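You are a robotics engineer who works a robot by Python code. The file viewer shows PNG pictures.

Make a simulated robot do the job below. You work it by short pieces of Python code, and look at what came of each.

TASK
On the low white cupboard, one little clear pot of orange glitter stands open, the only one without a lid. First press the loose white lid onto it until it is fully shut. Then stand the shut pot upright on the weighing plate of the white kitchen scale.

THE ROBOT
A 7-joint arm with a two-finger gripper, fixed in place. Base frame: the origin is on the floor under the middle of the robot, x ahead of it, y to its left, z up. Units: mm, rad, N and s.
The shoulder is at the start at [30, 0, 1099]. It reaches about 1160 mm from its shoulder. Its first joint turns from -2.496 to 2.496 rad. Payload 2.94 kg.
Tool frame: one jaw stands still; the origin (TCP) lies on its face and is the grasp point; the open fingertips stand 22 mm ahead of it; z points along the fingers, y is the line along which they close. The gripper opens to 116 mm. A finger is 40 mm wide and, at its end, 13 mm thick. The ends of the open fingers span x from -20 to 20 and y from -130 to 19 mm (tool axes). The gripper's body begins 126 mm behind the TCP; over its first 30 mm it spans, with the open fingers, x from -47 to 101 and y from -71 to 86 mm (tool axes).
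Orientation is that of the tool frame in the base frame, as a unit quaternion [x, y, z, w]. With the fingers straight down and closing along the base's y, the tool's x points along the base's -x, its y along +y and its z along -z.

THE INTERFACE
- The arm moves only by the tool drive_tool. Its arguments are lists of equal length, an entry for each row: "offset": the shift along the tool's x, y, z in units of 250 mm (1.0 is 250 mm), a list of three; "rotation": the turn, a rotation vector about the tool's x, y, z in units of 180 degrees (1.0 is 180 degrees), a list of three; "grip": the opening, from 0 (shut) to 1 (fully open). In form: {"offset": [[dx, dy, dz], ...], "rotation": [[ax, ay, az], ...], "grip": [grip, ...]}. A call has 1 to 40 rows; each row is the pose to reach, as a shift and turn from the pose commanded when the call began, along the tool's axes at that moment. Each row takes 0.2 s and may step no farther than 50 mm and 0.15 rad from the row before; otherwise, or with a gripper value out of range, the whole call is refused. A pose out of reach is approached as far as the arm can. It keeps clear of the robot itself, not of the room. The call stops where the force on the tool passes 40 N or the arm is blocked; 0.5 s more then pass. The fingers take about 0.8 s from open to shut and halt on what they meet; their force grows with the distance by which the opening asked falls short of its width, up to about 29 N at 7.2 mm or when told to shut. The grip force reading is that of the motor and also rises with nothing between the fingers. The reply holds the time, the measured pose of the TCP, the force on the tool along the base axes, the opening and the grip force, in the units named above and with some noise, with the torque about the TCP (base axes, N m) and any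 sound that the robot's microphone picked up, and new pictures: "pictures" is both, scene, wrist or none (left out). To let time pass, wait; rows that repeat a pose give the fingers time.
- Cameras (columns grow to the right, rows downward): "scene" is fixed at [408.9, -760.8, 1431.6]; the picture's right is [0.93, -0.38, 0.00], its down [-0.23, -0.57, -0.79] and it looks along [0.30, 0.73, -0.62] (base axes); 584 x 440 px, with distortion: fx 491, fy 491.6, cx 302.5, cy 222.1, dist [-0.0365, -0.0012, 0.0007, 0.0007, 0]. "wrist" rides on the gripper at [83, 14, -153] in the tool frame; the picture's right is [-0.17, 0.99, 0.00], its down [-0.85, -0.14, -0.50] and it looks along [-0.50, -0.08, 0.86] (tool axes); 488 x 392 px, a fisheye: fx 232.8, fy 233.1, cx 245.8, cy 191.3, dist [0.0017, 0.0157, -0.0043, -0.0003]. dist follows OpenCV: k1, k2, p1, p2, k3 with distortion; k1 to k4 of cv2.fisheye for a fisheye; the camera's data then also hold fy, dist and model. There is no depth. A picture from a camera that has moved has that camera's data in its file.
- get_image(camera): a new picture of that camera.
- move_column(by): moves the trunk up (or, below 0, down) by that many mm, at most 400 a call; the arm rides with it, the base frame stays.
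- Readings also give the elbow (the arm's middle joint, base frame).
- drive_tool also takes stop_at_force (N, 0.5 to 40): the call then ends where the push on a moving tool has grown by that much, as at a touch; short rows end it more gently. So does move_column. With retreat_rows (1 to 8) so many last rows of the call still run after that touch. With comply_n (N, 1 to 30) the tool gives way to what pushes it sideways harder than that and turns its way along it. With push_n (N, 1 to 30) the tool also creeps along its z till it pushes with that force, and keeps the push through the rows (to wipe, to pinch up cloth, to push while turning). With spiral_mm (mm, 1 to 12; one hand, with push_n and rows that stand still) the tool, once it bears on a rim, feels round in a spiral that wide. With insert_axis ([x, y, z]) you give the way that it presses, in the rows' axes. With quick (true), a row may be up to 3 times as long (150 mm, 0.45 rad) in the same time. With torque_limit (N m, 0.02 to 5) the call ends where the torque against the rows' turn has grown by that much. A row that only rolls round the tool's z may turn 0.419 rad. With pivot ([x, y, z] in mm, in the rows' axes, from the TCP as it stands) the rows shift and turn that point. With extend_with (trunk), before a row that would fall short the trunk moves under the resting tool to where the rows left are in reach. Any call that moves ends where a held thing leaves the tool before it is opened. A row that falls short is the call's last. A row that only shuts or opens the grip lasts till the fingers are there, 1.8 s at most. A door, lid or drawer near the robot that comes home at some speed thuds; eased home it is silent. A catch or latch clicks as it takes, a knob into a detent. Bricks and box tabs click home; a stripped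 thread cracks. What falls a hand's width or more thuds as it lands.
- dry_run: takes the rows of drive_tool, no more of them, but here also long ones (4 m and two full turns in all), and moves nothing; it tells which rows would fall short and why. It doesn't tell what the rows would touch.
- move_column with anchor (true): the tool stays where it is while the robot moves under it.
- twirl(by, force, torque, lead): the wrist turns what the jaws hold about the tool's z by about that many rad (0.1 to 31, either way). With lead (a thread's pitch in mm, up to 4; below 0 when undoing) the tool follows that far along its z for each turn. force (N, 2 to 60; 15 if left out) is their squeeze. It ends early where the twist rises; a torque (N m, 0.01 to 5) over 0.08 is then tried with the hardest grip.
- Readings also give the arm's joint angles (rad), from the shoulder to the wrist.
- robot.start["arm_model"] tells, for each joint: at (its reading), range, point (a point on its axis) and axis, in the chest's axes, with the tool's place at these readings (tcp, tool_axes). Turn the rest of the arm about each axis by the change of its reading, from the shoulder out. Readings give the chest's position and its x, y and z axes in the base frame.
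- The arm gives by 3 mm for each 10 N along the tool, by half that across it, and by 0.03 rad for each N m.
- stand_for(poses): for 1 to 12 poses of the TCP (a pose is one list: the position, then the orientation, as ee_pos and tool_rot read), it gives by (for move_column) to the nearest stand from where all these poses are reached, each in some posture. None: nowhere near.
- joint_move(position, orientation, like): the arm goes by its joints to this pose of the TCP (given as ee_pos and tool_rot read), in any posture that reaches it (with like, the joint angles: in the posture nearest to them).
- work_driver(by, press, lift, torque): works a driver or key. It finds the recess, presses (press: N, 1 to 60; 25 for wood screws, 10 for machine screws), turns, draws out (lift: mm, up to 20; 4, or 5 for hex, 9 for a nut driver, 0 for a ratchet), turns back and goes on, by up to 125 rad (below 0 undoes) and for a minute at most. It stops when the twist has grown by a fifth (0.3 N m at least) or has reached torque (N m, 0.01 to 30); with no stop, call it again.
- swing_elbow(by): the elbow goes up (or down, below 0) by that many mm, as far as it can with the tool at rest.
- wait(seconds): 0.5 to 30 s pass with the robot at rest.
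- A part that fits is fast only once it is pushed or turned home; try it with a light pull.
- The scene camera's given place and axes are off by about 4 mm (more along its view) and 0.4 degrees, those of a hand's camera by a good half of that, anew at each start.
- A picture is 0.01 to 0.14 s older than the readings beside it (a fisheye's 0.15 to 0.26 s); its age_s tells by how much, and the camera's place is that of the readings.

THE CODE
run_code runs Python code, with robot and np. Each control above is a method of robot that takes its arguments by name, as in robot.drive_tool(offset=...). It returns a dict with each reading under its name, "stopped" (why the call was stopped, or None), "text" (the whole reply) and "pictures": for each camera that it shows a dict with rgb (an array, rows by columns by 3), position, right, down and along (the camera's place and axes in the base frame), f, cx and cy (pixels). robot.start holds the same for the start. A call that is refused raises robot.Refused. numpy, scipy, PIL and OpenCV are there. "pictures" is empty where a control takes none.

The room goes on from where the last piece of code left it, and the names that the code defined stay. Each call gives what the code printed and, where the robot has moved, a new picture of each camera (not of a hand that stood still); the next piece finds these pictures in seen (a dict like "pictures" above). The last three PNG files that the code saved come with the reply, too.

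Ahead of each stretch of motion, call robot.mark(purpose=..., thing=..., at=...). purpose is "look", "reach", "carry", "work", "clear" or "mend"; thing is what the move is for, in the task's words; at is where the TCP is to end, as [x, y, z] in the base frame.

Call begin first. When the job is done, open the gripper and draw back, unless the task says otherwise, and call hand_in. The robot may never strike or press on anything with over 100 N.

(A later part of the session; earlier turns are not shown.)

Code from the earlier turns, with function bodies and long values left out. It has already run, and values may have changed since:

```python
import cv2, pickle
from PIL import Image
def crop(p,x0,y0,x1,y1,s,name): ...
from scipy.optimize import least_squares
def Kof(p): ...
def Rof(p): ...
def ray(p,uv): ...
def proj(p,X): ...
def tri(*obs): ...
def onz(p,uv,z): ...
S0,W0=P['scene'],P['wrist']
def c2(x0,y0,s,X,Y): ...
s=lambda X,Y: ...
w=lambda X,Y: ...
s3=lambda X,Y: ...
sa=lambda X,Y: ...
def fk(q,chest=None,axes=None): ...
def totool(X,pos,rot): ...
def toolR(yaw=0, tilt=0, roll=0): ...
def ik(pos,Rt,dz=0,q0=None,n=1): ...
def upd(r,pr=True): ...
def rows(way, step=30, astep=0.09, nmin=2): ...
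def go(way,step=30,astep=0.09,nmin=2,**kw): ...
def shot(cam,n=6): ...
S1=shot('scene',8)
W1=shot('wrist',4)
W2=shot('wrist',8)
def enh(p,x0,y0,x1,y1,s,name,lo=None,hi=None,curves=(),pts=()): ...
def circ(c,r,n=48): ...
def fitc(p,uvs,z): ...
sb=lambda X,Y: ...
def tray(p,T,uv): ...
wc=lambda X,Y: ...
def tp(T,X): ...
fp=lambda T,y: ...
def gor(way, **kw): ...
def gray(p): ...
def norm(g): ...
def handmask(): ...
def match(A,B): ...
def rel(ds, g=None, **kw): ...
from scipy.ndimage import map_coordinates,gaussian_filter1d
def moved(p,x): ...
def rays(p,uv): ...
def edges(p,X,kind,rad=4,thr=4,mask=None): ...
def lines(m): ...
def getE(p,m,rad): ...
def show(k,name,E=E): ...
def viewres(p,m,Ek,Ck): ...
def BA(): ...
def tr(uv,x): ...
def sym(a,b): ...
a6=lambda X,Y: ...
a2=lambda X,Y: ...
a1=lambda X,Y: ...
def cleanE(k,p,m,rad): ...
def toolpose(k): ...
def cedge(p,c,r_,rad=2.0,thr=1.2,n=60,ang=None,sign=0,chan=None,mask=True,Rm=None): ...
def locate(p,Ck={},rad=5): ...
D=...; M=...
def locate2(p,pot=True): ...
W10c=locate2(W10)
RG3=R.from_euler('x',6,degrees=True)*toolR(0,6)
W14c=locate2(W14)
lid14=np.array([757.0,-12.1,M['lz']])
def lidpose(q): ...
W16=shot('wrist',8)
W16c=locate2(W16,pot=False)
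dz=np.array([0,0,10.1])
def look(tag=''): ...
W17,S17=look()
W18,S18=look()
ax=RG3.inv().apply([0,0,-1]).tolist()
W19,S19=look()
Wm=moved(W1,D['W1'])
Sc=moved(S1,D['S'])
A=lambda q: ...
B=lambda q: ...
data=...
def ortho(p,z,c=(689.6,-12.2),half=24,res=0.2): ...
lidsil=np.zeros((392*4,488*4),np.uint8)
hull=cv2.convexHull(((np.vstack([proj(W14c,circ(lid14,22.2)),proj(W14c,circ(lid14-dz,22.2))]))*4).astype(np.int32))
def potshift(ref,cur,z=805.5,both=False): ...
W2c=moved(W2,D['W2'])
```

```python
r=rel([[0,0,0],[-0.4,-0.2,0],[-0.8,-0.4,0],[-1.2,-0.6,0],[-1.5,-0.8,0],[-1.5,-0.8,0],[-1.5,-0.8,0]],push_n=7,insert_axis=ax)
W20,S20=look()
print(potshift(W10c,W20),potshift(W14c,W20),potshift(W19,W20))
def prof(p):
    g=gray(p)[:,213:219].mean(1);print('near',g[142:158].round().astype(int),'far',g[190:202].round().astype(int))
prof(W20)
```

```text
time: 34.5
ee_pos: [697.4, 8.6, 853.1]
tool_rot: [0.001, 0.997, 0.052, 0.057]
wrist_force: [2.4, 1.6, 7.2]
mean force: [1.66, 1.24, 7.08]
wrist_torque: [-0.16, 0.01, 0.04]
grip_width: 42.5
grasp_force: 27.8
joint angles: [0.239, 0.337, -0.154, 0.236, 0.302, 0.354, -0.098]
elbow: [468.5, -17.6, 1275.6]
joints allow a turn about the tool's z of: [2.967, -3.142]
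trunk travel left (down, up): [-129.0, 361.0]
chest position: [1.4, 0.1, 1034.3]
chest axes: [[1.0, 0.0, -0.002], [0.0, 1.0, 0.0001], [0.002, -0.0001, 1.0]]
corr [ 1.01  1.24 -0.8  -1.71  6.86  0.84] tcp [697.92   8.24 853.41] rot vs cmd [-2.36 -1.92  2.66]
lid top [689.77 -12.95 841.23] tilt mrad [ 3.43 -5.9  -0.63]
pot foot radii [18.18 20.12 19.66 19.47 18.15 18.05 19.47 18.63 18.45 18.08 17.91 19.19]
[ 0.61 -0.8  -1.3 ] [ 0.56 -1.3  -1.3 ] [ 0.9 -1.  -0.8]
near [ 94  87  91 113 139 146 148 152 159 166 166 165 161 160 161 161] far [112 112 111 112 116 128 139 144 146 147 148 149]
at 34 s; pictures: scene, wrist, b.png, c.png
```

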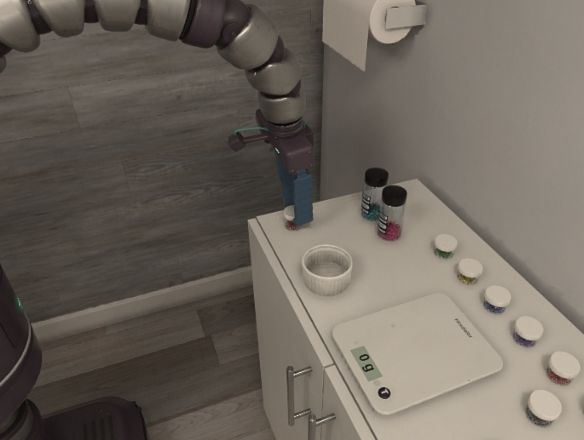

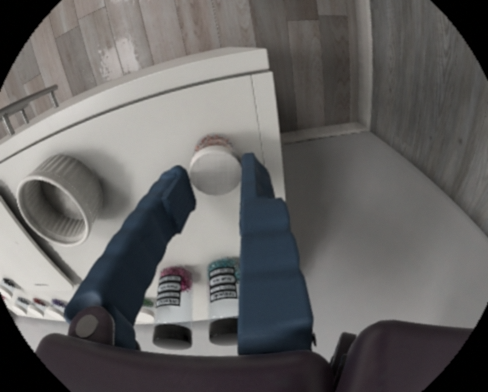

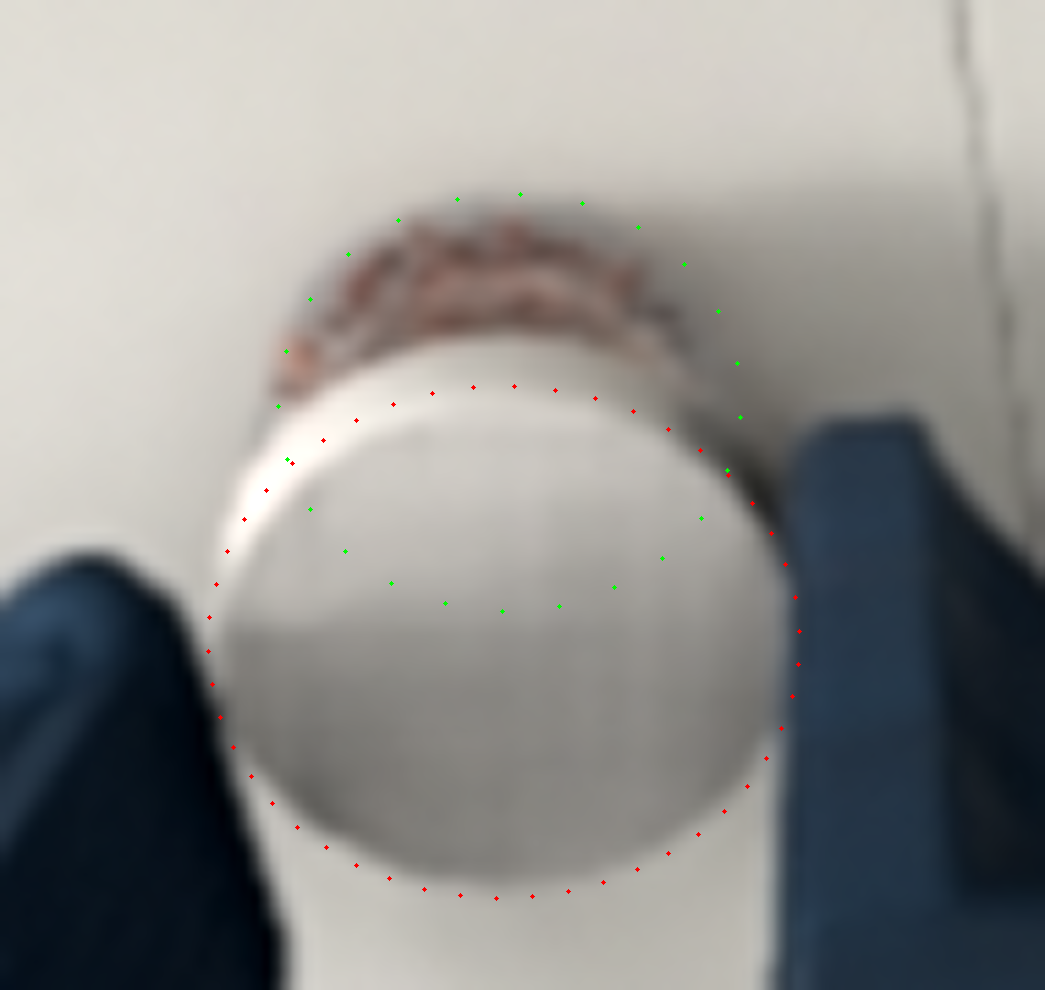

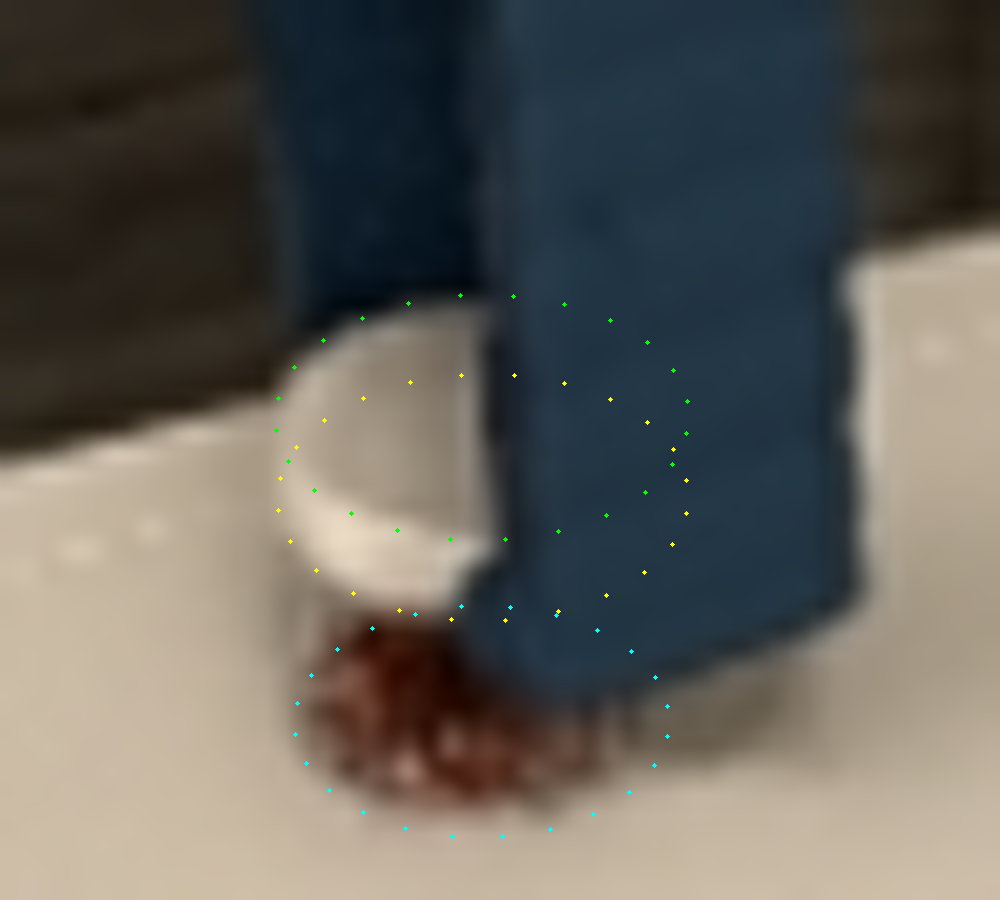

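```python
robot.mark(purpose='mend',thing='loose white lid onto the pot of orange glitter',at=[696,8,856])
r=rel([[0,0,2.5],[0,0,4.6],[-1.0,-0.2,4.6],[-1.0,-0.2,4.6]])
W21,S21=look()
def delta(q):
    a,b,c_=potshift(W10c,q),potshift(W14c,q),potshift(W19,q);c,_=lidpose(q)
    pot=np.array([689.5,-12.1])+np.mean([a[1:],b[1:],c_[1:]+[0,-0.6]],0);print(a,b,c_,'pot',pot,'delta',c[:2]+[0.3,0]-pot)
delta(W21);prof(W21)
```

```text
time: 35.3
ee_pos: [695.8, 8.6, 855.0]
tool_rot: [0.002, 0.997, 0.054, 0.056]
wrist_force: [-0.2, 0.3, -0.2]
wrist_torque: [-0.02, -0.01, 0.02]
grip_width: 42.5
grasp_force: 28.1
joint angles: [0.237, 0.333, -0.152, 0.239, 0.305, 0.354, -0.101]
elbow: [464.3, -19.2, 1277.4]
joints allow a turn about the tool's z of: [2.967, -3.142]
trunk travel left (down, up): [-129.0, 361.0]
chest position: [1.6, -0.0, 1034.2]
chest axes: [[1.0, 0.0, -0.0022], [0.0, 1.0, 0.0001], [0.0022, -0.0001, 1.0]]
corr [ 1.51  1.03 -0.05 -1.94  4.71  1.91] tcp [696.2    8.01 854.59] rot vs cmd [ 3.06 -1.14  1.71]
lid top [688.02 -13.09 842.29] tilt mrad [ 8.86 -5.11 -1.59]
pot foot radii [17.7  20.13 19.66 19.09 17.76 19.94 18.81 18.63 18.17 18.55 20.57]
lid top [688.02 -13.09 842.29] tilt mrad [ 8.86 -5.11 -1.59]
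[ 0.65 -1.7  -1.4 ] [ 0.58 -1.9  -1.5 ] [ 0.92 -1.8  -0.9 ] pot [687.7  -13.57] delta [0.62 0.47]
near [ 93  86  88 110 135 141 144 148 155 161 162 160 156 155 156 156] far [109 108 108 108 112 124 135 141 142 143 144 144]
at 35 s; pictures: scene, wrist, b.png, c.png
```

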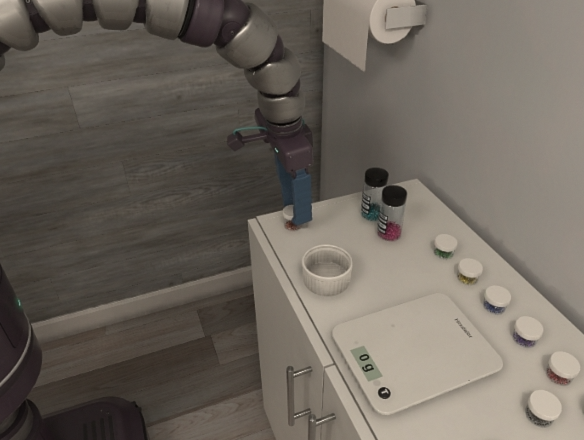

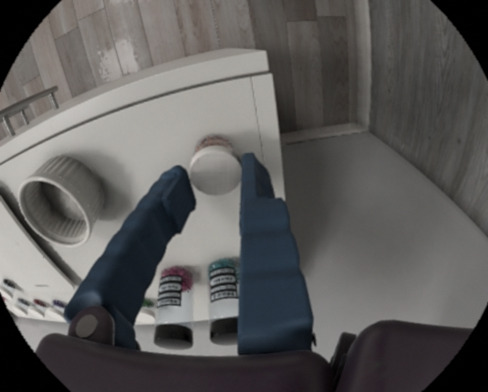

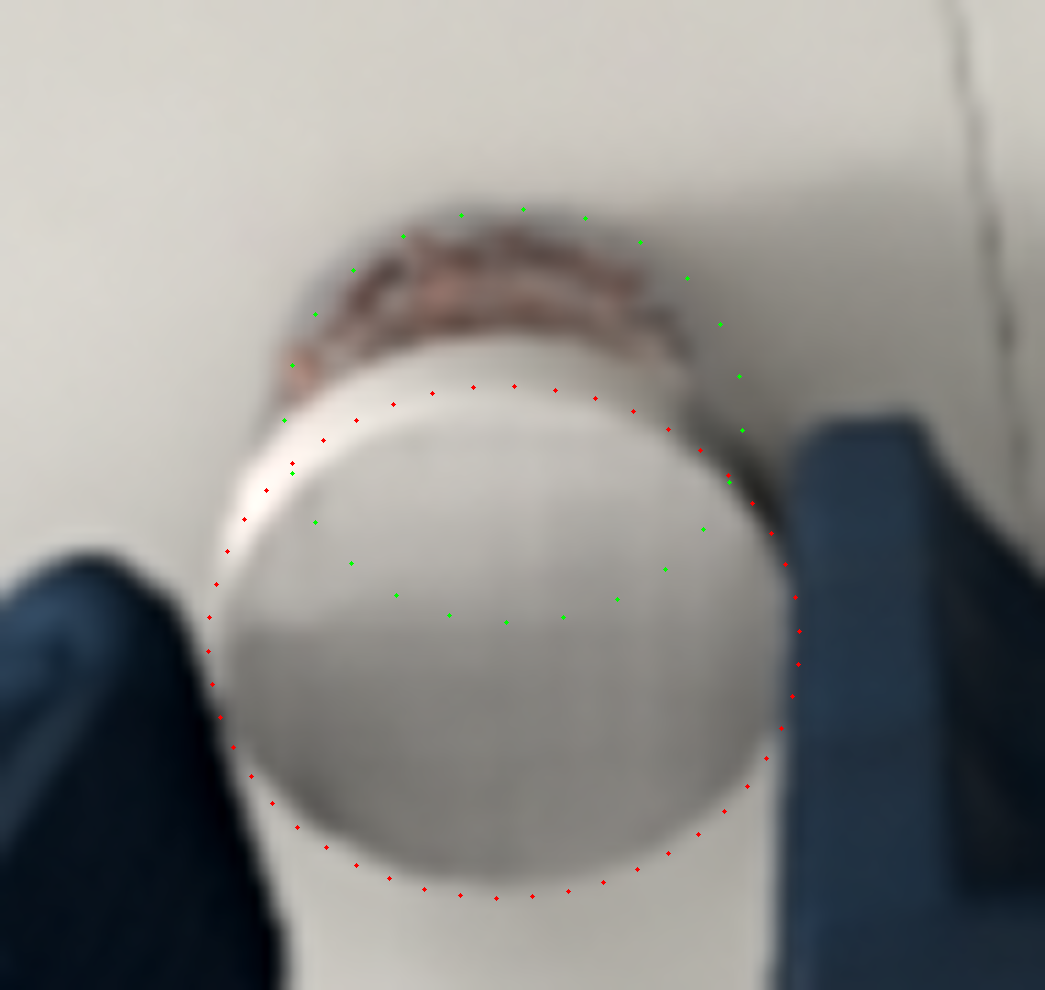

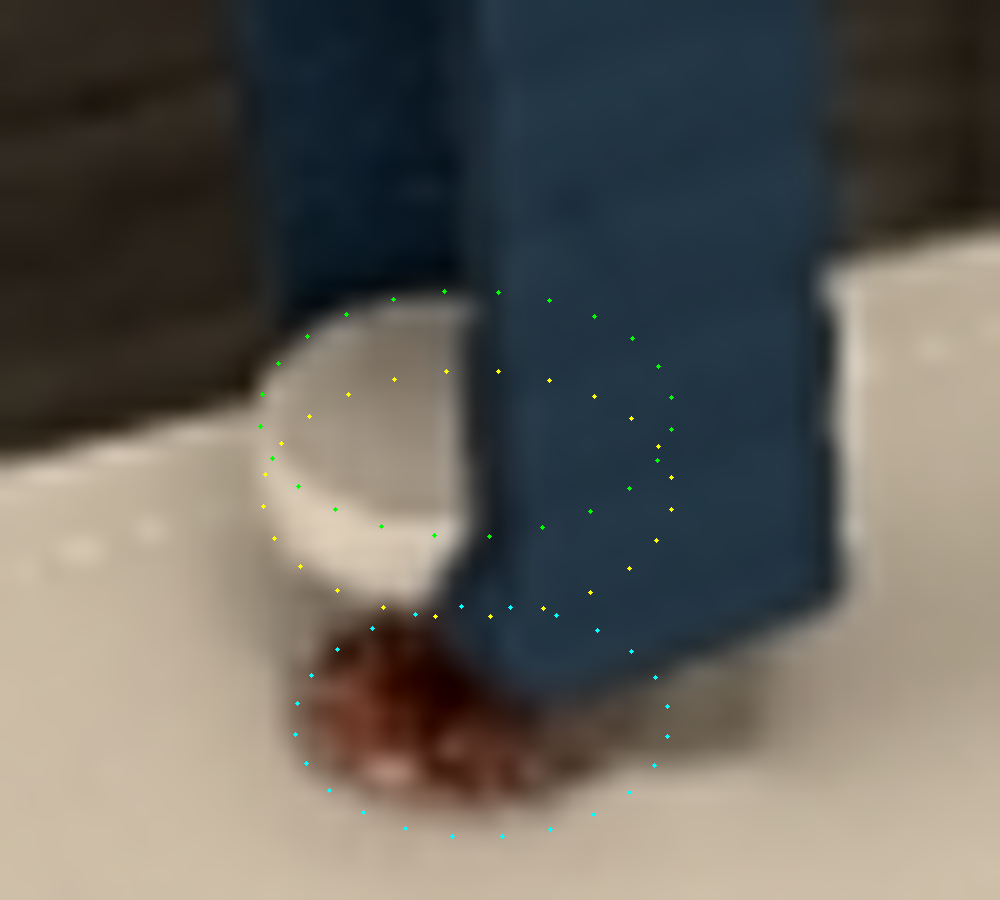

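```python
robot.mark(purpose='work',thing='loose white lid onto the pot of orange glitter',at=[696,8,845])
r=rel([[-0.7,-0.5,0.3],[-0.8,-0.6,0]]+[[-0.9,-0.6,-z] for z in np.arange(0.8,13,1.0)],stop_at_force=4)
W22,S22=look();delta(W22);prof(W22)
```

```text
time: 37.3
ee_pos: [697.0, 8.1, 854.0]
tool_rot: [0.002, 0.997, 0.054, 0.056]
wrist_force: [0.5, -0.3, 0.1]
wrist_torque: [-0.01, 0.0, -0.05]
grip_width: 42.5
grasp_force: 28.2
joint angles: [0.236, 0.333, -0.152, 0.239, 0.305, 0.353, -0.103]
elbow: [464.9, -19.7, 1274.2]
joints allow a turn about the tool's z of: [2.967, -3.142]
trunk travel left (down, up): [-129.0, 361.0]
chest position: [1.6, 0.1, 1034.2]
chest axes: [[1.0, 0.0, -0.0022], [0.0, 1.0, 0.0001], [0.0022, -0.0001, 1.0]]
stopped in row 7: the force on the tool changed by as much as was asked; the commanded pose now lies on the row's line, as far along as the tool got
corr [ 0.26  1.4   0.31 -2.25  5.05  1.23] tcp [695.34   7.81 853.31] rot vs cmd [ 3.54 -1.77  1.43]
lid top [687.17 -13.29 841.  ] tilt mrad [ 9.33 -5.74 -1.87]
pot foot radii [17.71 19.47 20.32 20.23 20.04 20.61 20.32 20.32 19.19 18.91 18.18 18.92 19.93]
lid top [687.17 -13.29 841.  ] tilt mrad [ 9.33 -5.74 -1.87]
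[ 0.59 -1.8  -1.4 ] [ 0.68 -2.1  -1.5 ] [ 0.87 -2.   -0.9 ] pot [687.53 -13.57] delta [-0.07  0.28]
near [101  95  98 116 137 142 145 149 157 164 165 163 159 159 159 159] far [112 112 111 111 114 123 135 143 144 145 146 147]
at 37 s; pictures: scene, wrist, b.png, c.png
```

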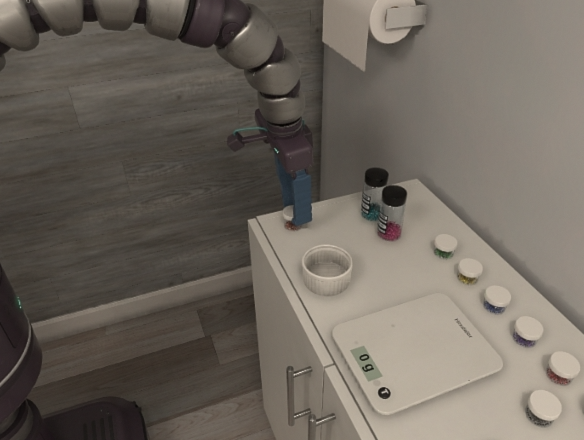

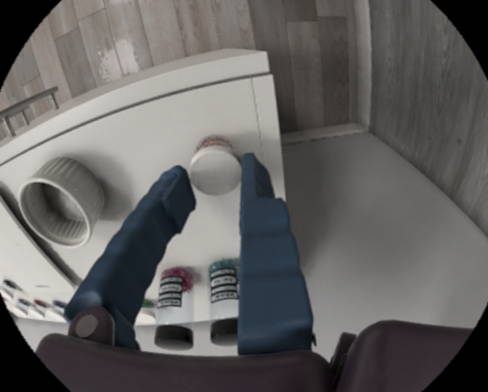

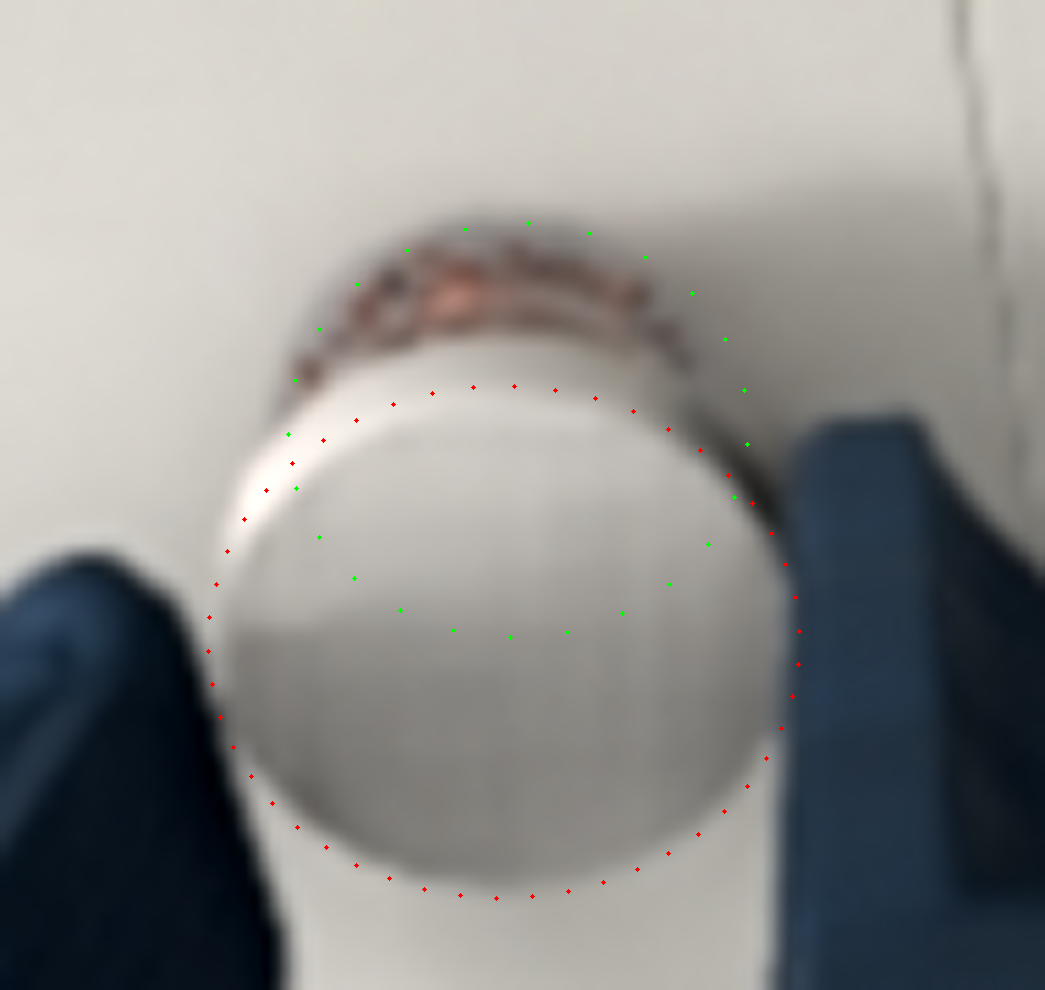

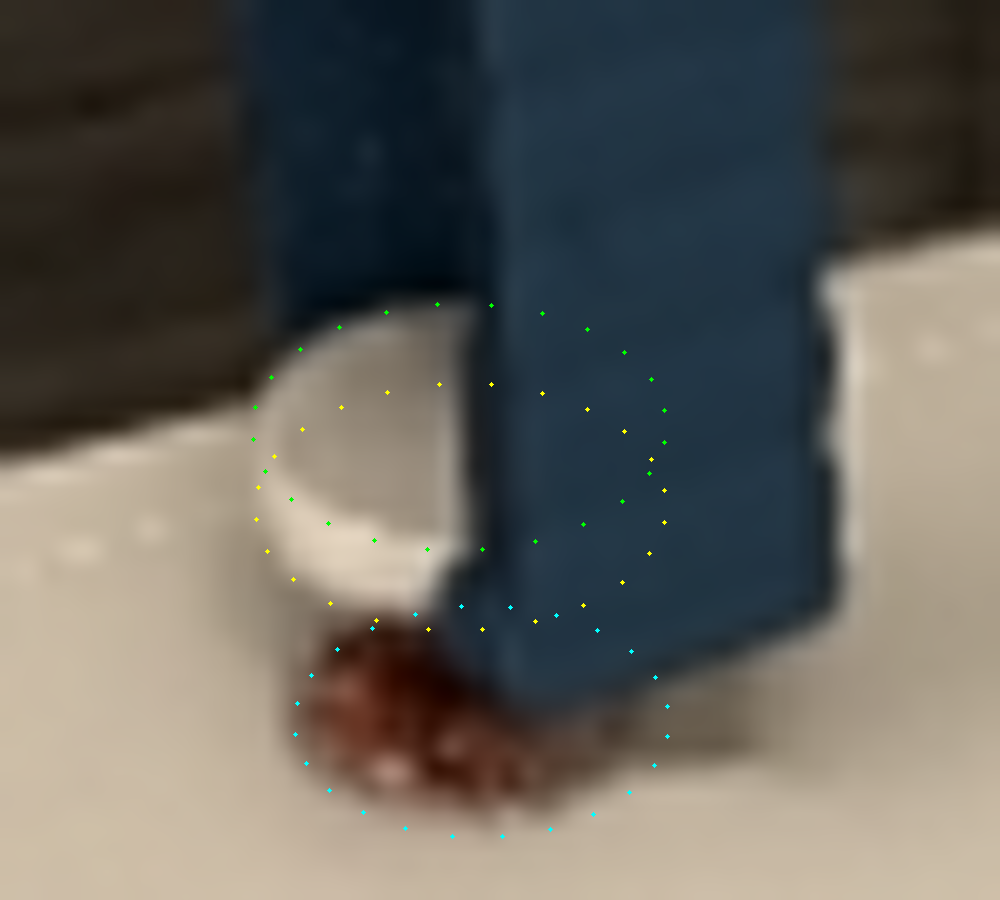

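```python
v=np.array([-0.08,0,-1.]);ax2=RG3.inv().apply(v/np.linalg.norm(v)).tolist()
r=rel([[0,0,0]]*8,push_n=24,insert_axis=ax2)
W23,S23=look();delta(W23);prof(W23)
```

```text
time: 39.0
ee_pos: [695.0, 7.8, 853.4]
tool_rot: [0.003, 0.997, 0.05, 0.057]
wrist_force: [-0.6, 1.4, 25.6]
mean force: [-0.71, 1.22, 20.26]
wrist_torque: [-0.39, 0.22, -0.05]
grip_width: 42.5
grasp_force: 28.0
joint angles: [0.237, 0.337, -0.155, 0.237, 0.295, 0.353, -0.089]
elbow: [467.0, -20.3, 1271.3]
joints allow a turn about the tool's z of: [2.967, -3.142]
trunk travel left (down, up): [-129.0, 361.0]
chest position: [0.4, -0.3, 1035.3]
chest axes: [[1.0, -0.0001, -0.0005], [0.0001, 1.0, 0.0001], [0.0005, -0.0001, 1.0]]
corr [-0.5   0.51  0.57 -2.84  5.53  0.96] tcp [695.33   7.35 852.29] rot vs cmd [-8.58 -4.11 -1.  ]
lid top [687.13 -13.87 840.22] tilt mrad [-2.79 -8.11 -4.26]
pot foot radii [19.57 20.04 18.42 20.61 17.67 20.13 19.1  19.19 19.01 20.84]
lid top [687.13 -13.87 840.22] tilt mrad [-2.79 -8.11 -4.26]
[ 0.65 -1.8  -2.  ] [ 0.69 -2.1  -2.1 ] [ 0.86 -2.   -1.4 ] pot [687.53 -14.13] delta [-0.11  0.26]
near [106 101 104 123 143 149 152 157 165 173 174 172 168 167 168 168] far [118 117 116 116 119 129 143 151 153 153 154 155]
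at 39 s; pictures: scene, wrist, b.png, c.png
```

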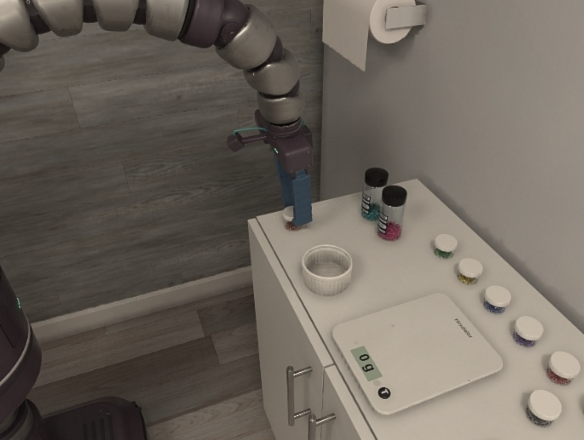

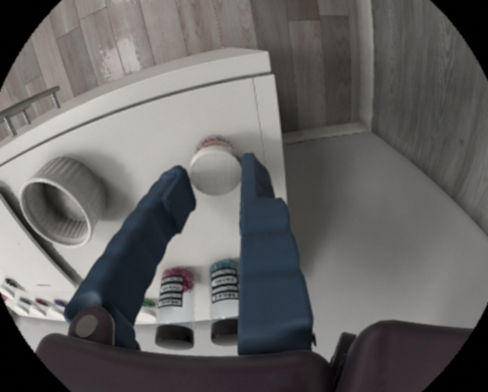

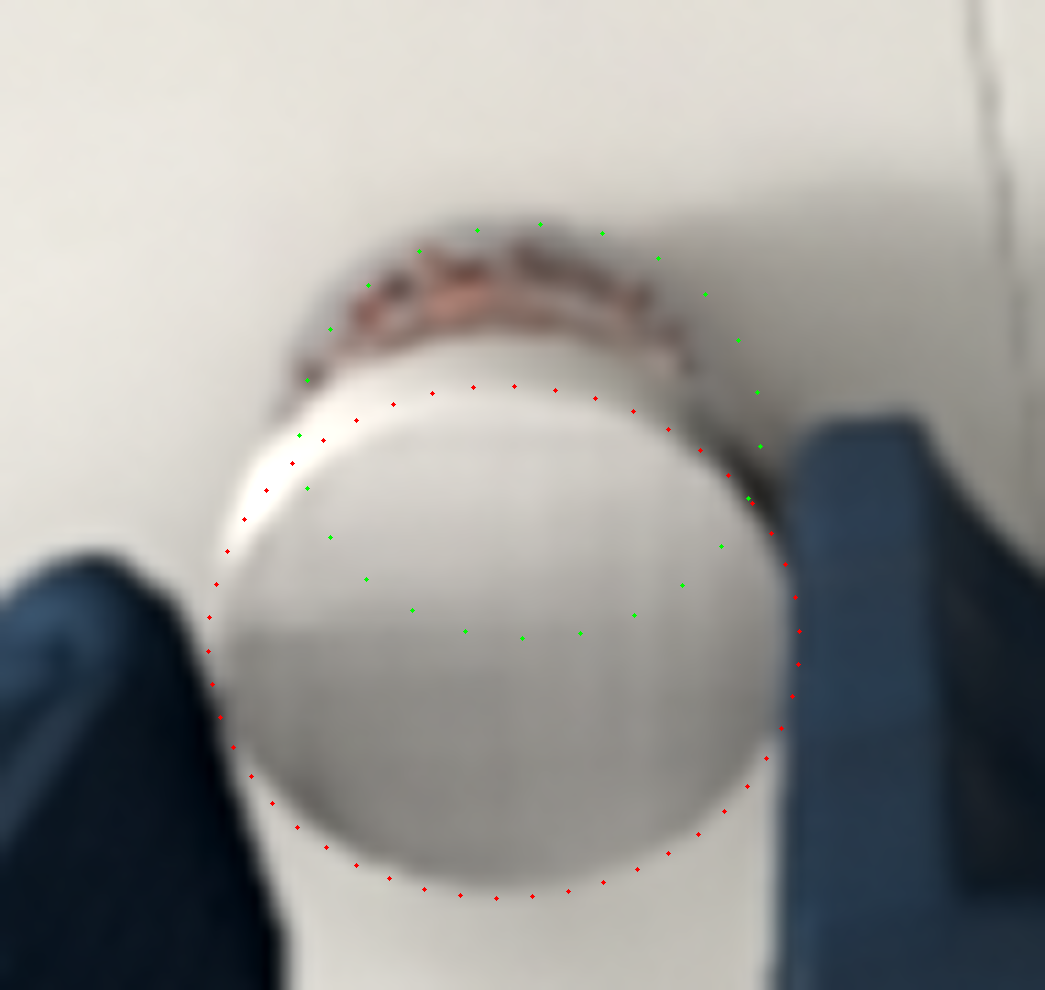

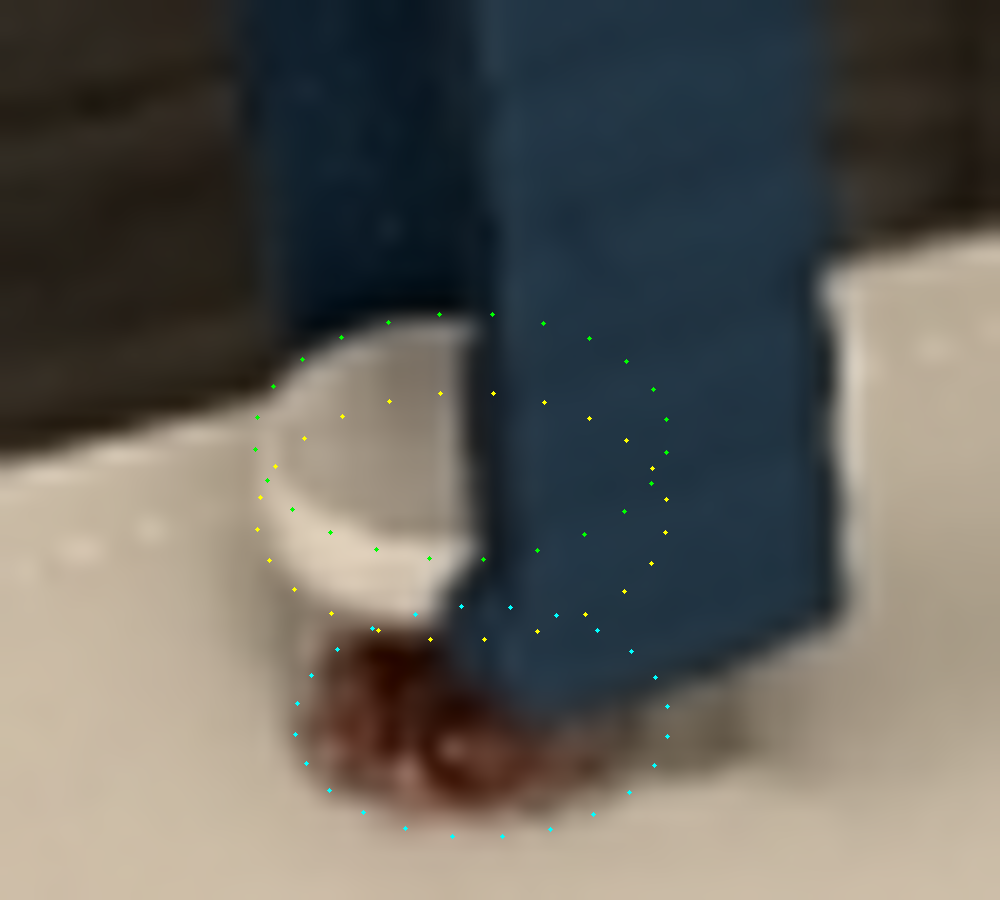

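```python
W0c=moved(W0,D['W0']);W1c=moved(W1,D['W1'])
P0=np.array([689.5,-12.1])
enh(W0c,100,160,135,195,14,'t1.png',150,205);enh(W0c,100,160,135,195,14,'t2.png',150,205,curves=[circ([*P0,831.5],19.3,24),circ([*P0,801.5],19.3,24)])
enh(Sc,276,200,311,235,14,'t3.png',110,170);enh(Sc,276,200,311,235,14,'t4.png',110,170,curves=[circ([*P0,831.5],19.3,24),circ([*P0,801.5],19.3,24)])
L=lambda n:np.array(Image.open(n))
Image.fromarray(np.vstack([np.hstack([L('t1.png'),L('t2.png')]),np.hstack([L('t3.png'),L('t4.png')])])).save('a.png')
cs=[circ([x,y,z],20.9,16) for x,y in ((928.9,-424.4),(929,-348)) for z in (831.5,801.5)]
enh(W2c,15,235,85,285,12,'t1.png',40,220);enh(W2c,15,235,85,285,12,'t2.png',40,220,curves=cs)
Image.fromarray(np.vstack([L('t1.png'),L('t2.png')])).save('b.png')
enh(W10c,175,95,245,165,14,'c.png',90,190,curves=[circ([*P0,831.5],19.3,16)])
```

```text
at 39 s; pictures: t2.png, b.png, c.png
```

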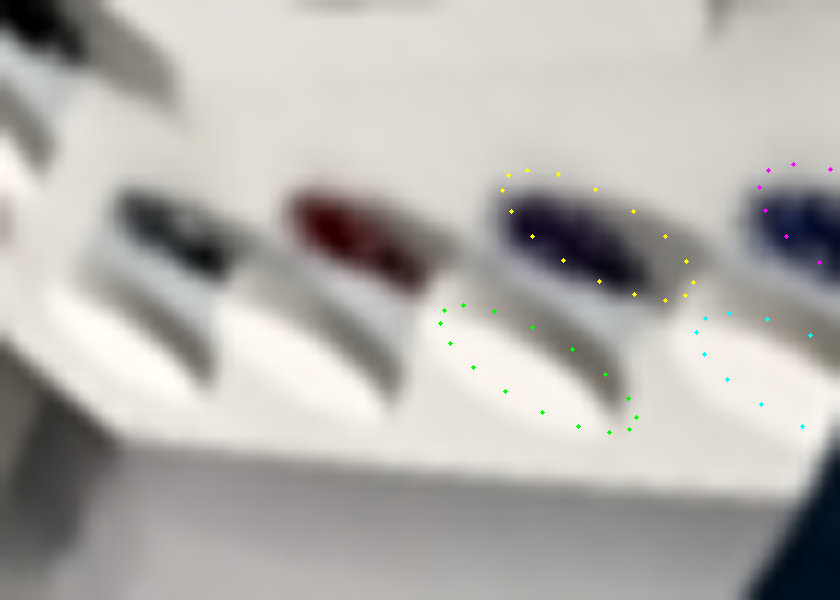

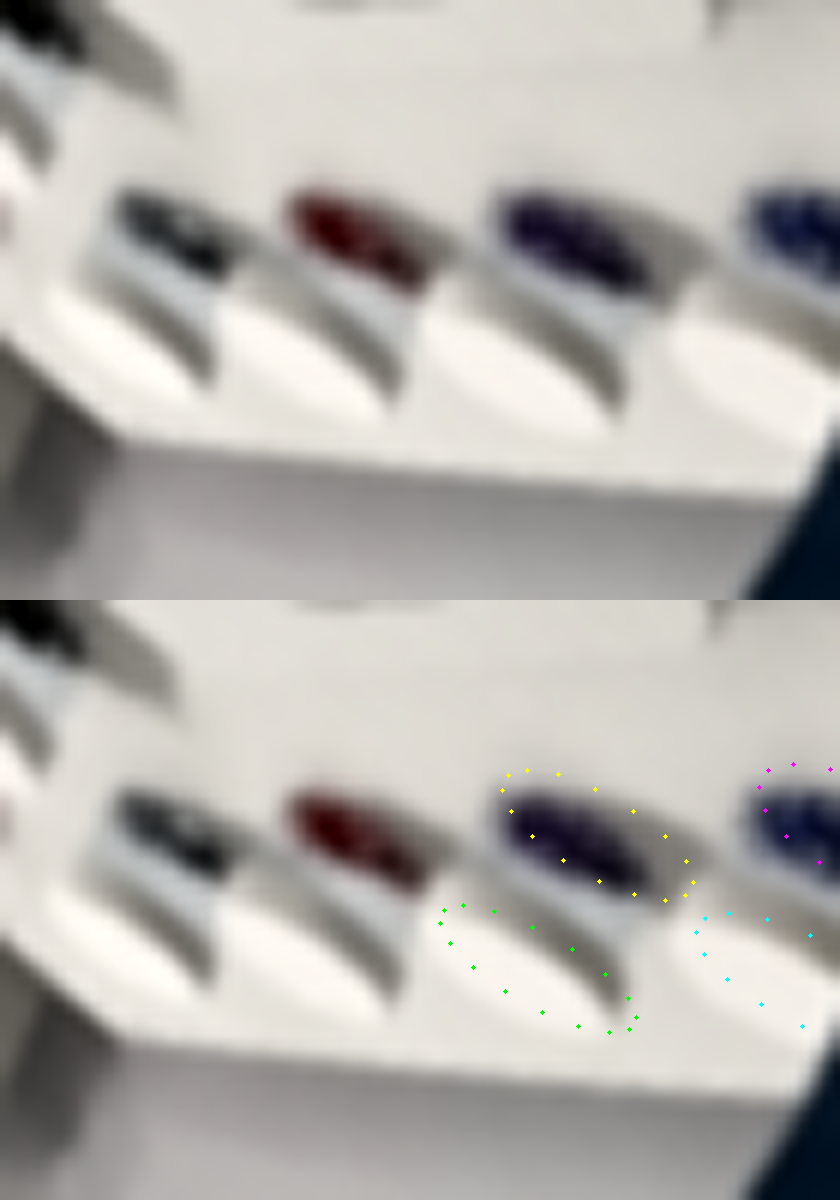

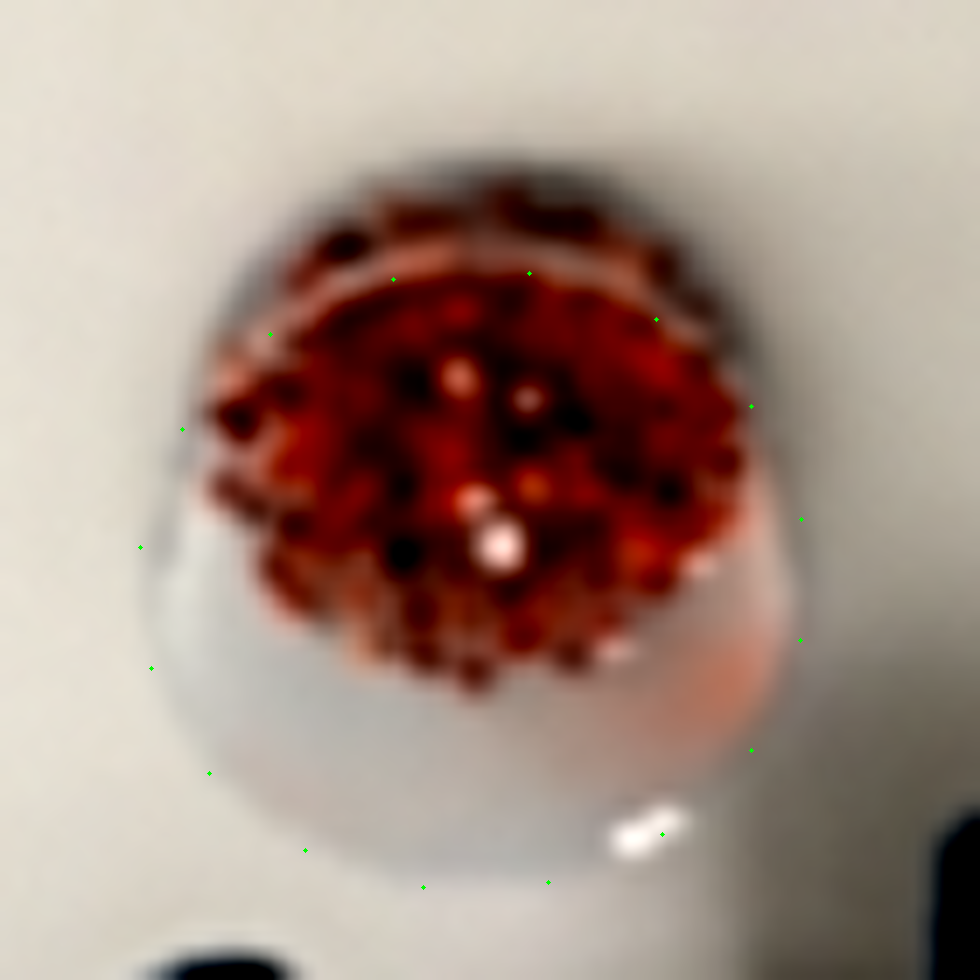

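```python
r=rel([[0,0,-1.2],[-0.1,0,-2.4],[-0.2,0,-3.3]]+[[-0.2,0,-3.3]]*3)
W24,S24=look();delta(W24);prof(W24)
```

```text
time: 40.3
ee_pos: [695.6, 8.0, 851.7]
tool_rot: [0.002, 0.997, 0.046, 0.058]
wrist_force: [0.5, 1.2, 30.7]
mean force: [-0.35, 0.45, 30.06]
wrist_torque: [-0.56, 0.23, 0.03]
grip_width: 42.5
grasp_force: 28.1
joint angles: [0.237, 0.337, -0.159, 0.237, 0.291, 0.351, -0.084]
elbow: [466.4, -14.7, 1273.4]
joints allow a turn about the tool's z of: [2.967, -3.142]
trunk travel left (down, up): [-129.0, 361.0]
chest position: [0.2, -0.3, 1035.3]
chest axes: [[1.0, 0.0, -0.0003], [0.0, 1.0, 0.0001], [0.0003, -0.0001, 1.0]]
corr [ 0.37  0.55  0.08 -3.07  5.93  2.37] tcp [695.7    7.03 851.86] rot vs cmd [-16.49  -5.56  -1.34]
lid top [687.51 -14.29 839.94] tilt mrad [-10.69  -9.58  -4.59]
pot foot radii [19.47 19.76 18.33 19.95 20.59 19.1  19.1  19.56 19.01 20.74]
lid top [687.51 -14.29 839.94] tilt mrad [-10.69  -9.58  -4.59]
[ 0.63 -1.6  -2.4 ] [ 0.65 -1.9  -2.3 ] [ 0.88 -1.8  -1.7 ] pot [687.73 -14.43] delta [0.07 0.15]
near [102  99  98 115 138 145 148 152 160 167 169 168 164 162 164 163] far [115 115 114 114 116 122 137 146 148 149 150 151]
at 40 s; pictures: scene, wrist, b.png, c.png
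```

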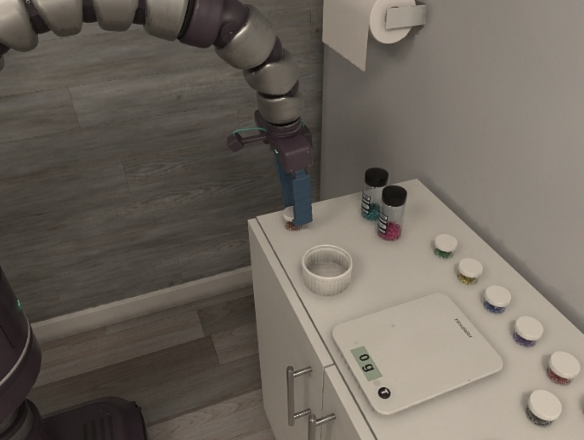

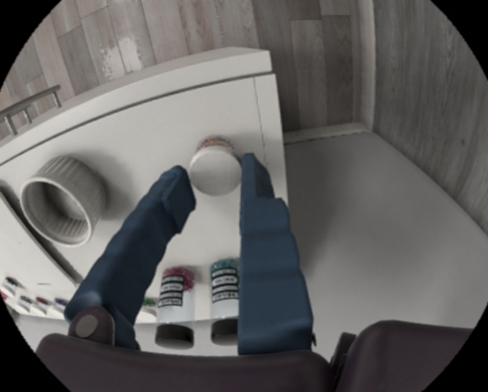

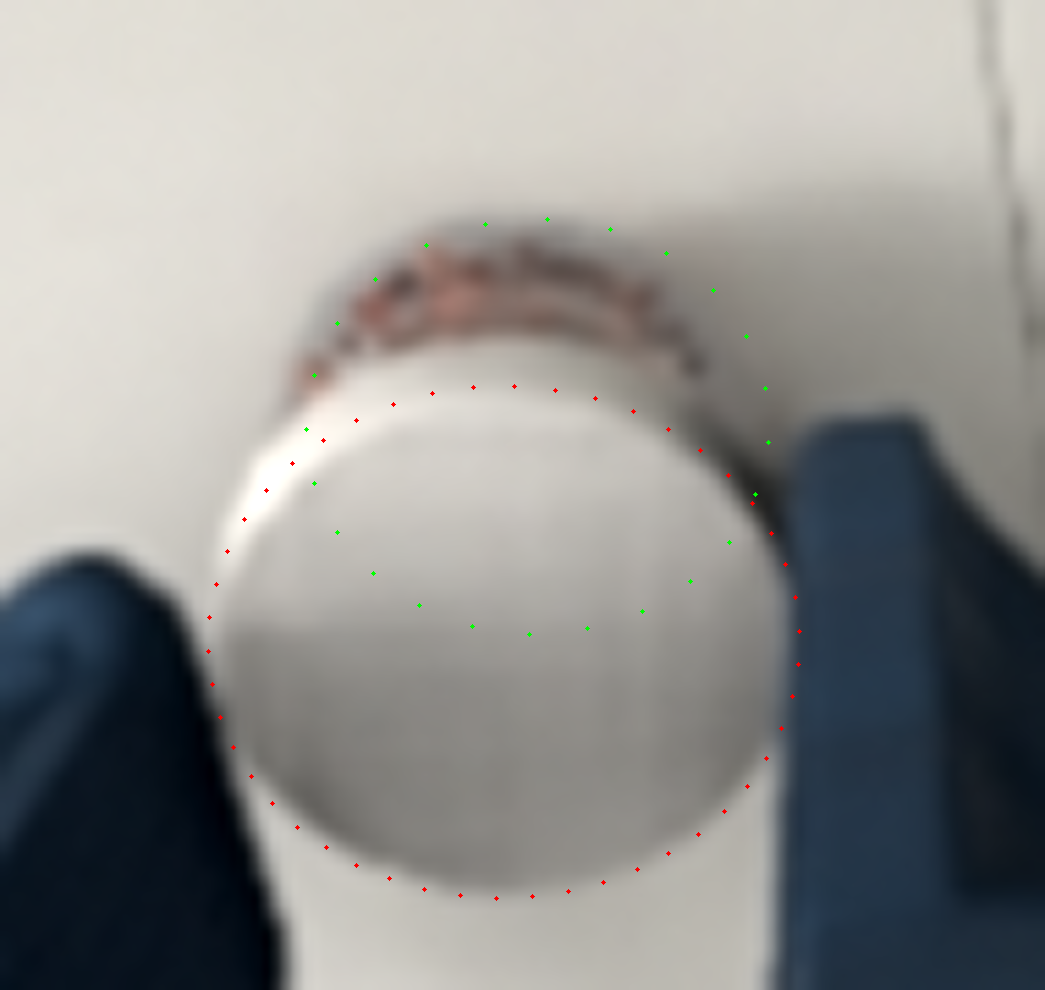

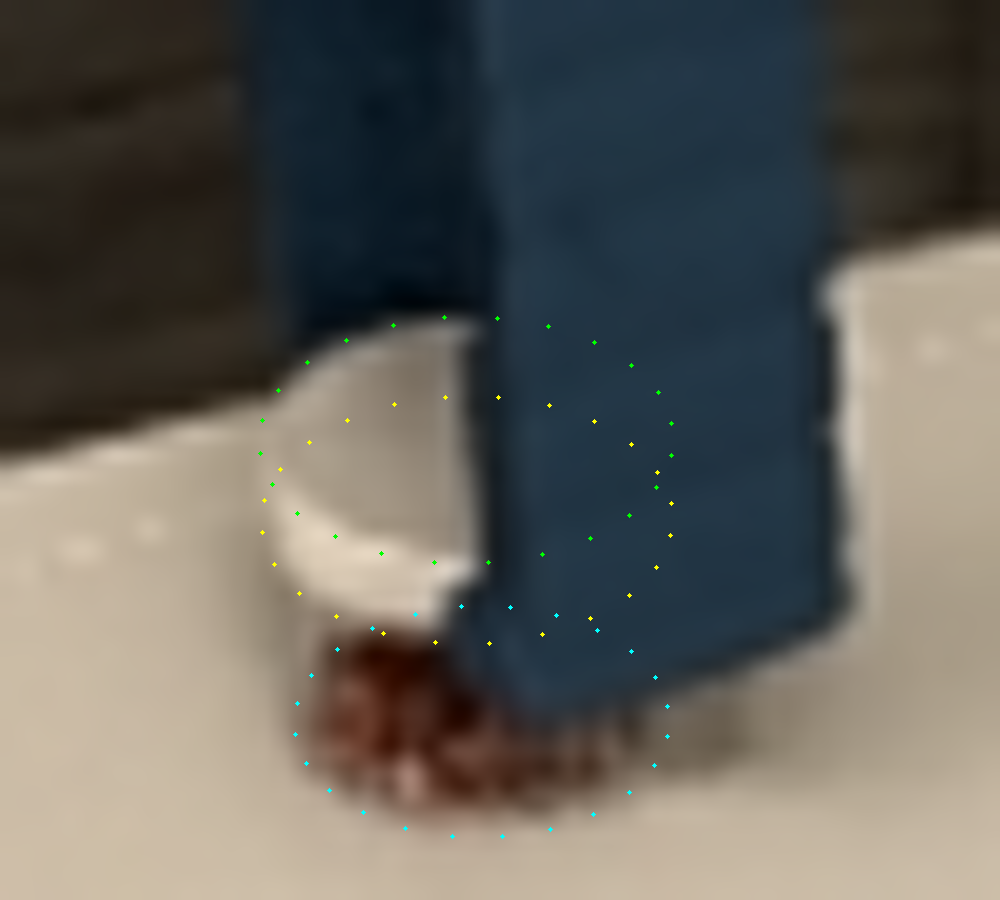

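```python
r=rel([[0,0,-1.2],[-0.1,0,-2.4],[-0.2,0,-3.4]]+[[-0.2,0,-3.4]]*3)
W25,S25=look();delta(W25);prof(W25)
```

```text
time: 41.6
ee_pos: [695.1, 6.2, 848.6]
tool_rot: [0.002, 0.997, 0.045, 0.058]
wrist_force: [-0.2, 1.0, 28.7]
mean force: [-0.07, 0.7, 28.57]
wrist_torque: [-0.6, 0.17, 0.0]
grip_width: 43.0
grasp_force: 29.3
joint angles: [0.237, 0.339, -0.159, 0.239, 0.29, 0.349, -0.084]
elbow: [464.8, -18.1, 1268.8]
joints allow a turn about the tool's z of: [2.967, -3.142]
trunk travel left (down, up): [-129.0, 361.0]
chest position: [0.2, -0.2, 1035.3]
chest axes: [[1.0, 0.0, -0.0004], [0.0, 1.0, 0.0], [0.0004, 0.0, 1.0]]
corr [ 2.16  0.11 -0.11 -1.86  3.46  1.06] tcp [695.7    6.88 848.55] rot vs cmd [-15.37  -6.41  -1.06]
lid top [687.53 -14.43 836.6 ] tilt mrad [ -9.57 -10.42  -4.3 ]
pot foot radii [18.55 19.19 19.56 19.1  18.15 20.4  20.21 19.1  19.19 18.74 18.93 20.63]
lid top [687.53 -14.43 836.6 ] tilt mrad [ -9.57 -10.42  -4.3 ]
[ 0.75 -1.5  -2.4 ] [ 0.66 -1.9  -2.4 ] [ 0.86 -1.6  -2.  ] pot [687.83 -14.57] delta [-0.    0.14]
near [ 95 102 105 101 100 116 140 151 154 157 163 170 172 172 173 173] far [122 121 122 122 122 122 121 122 131 148 154 154]
at 42 s; pictures: scene, wrist, b.png, c.png
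```

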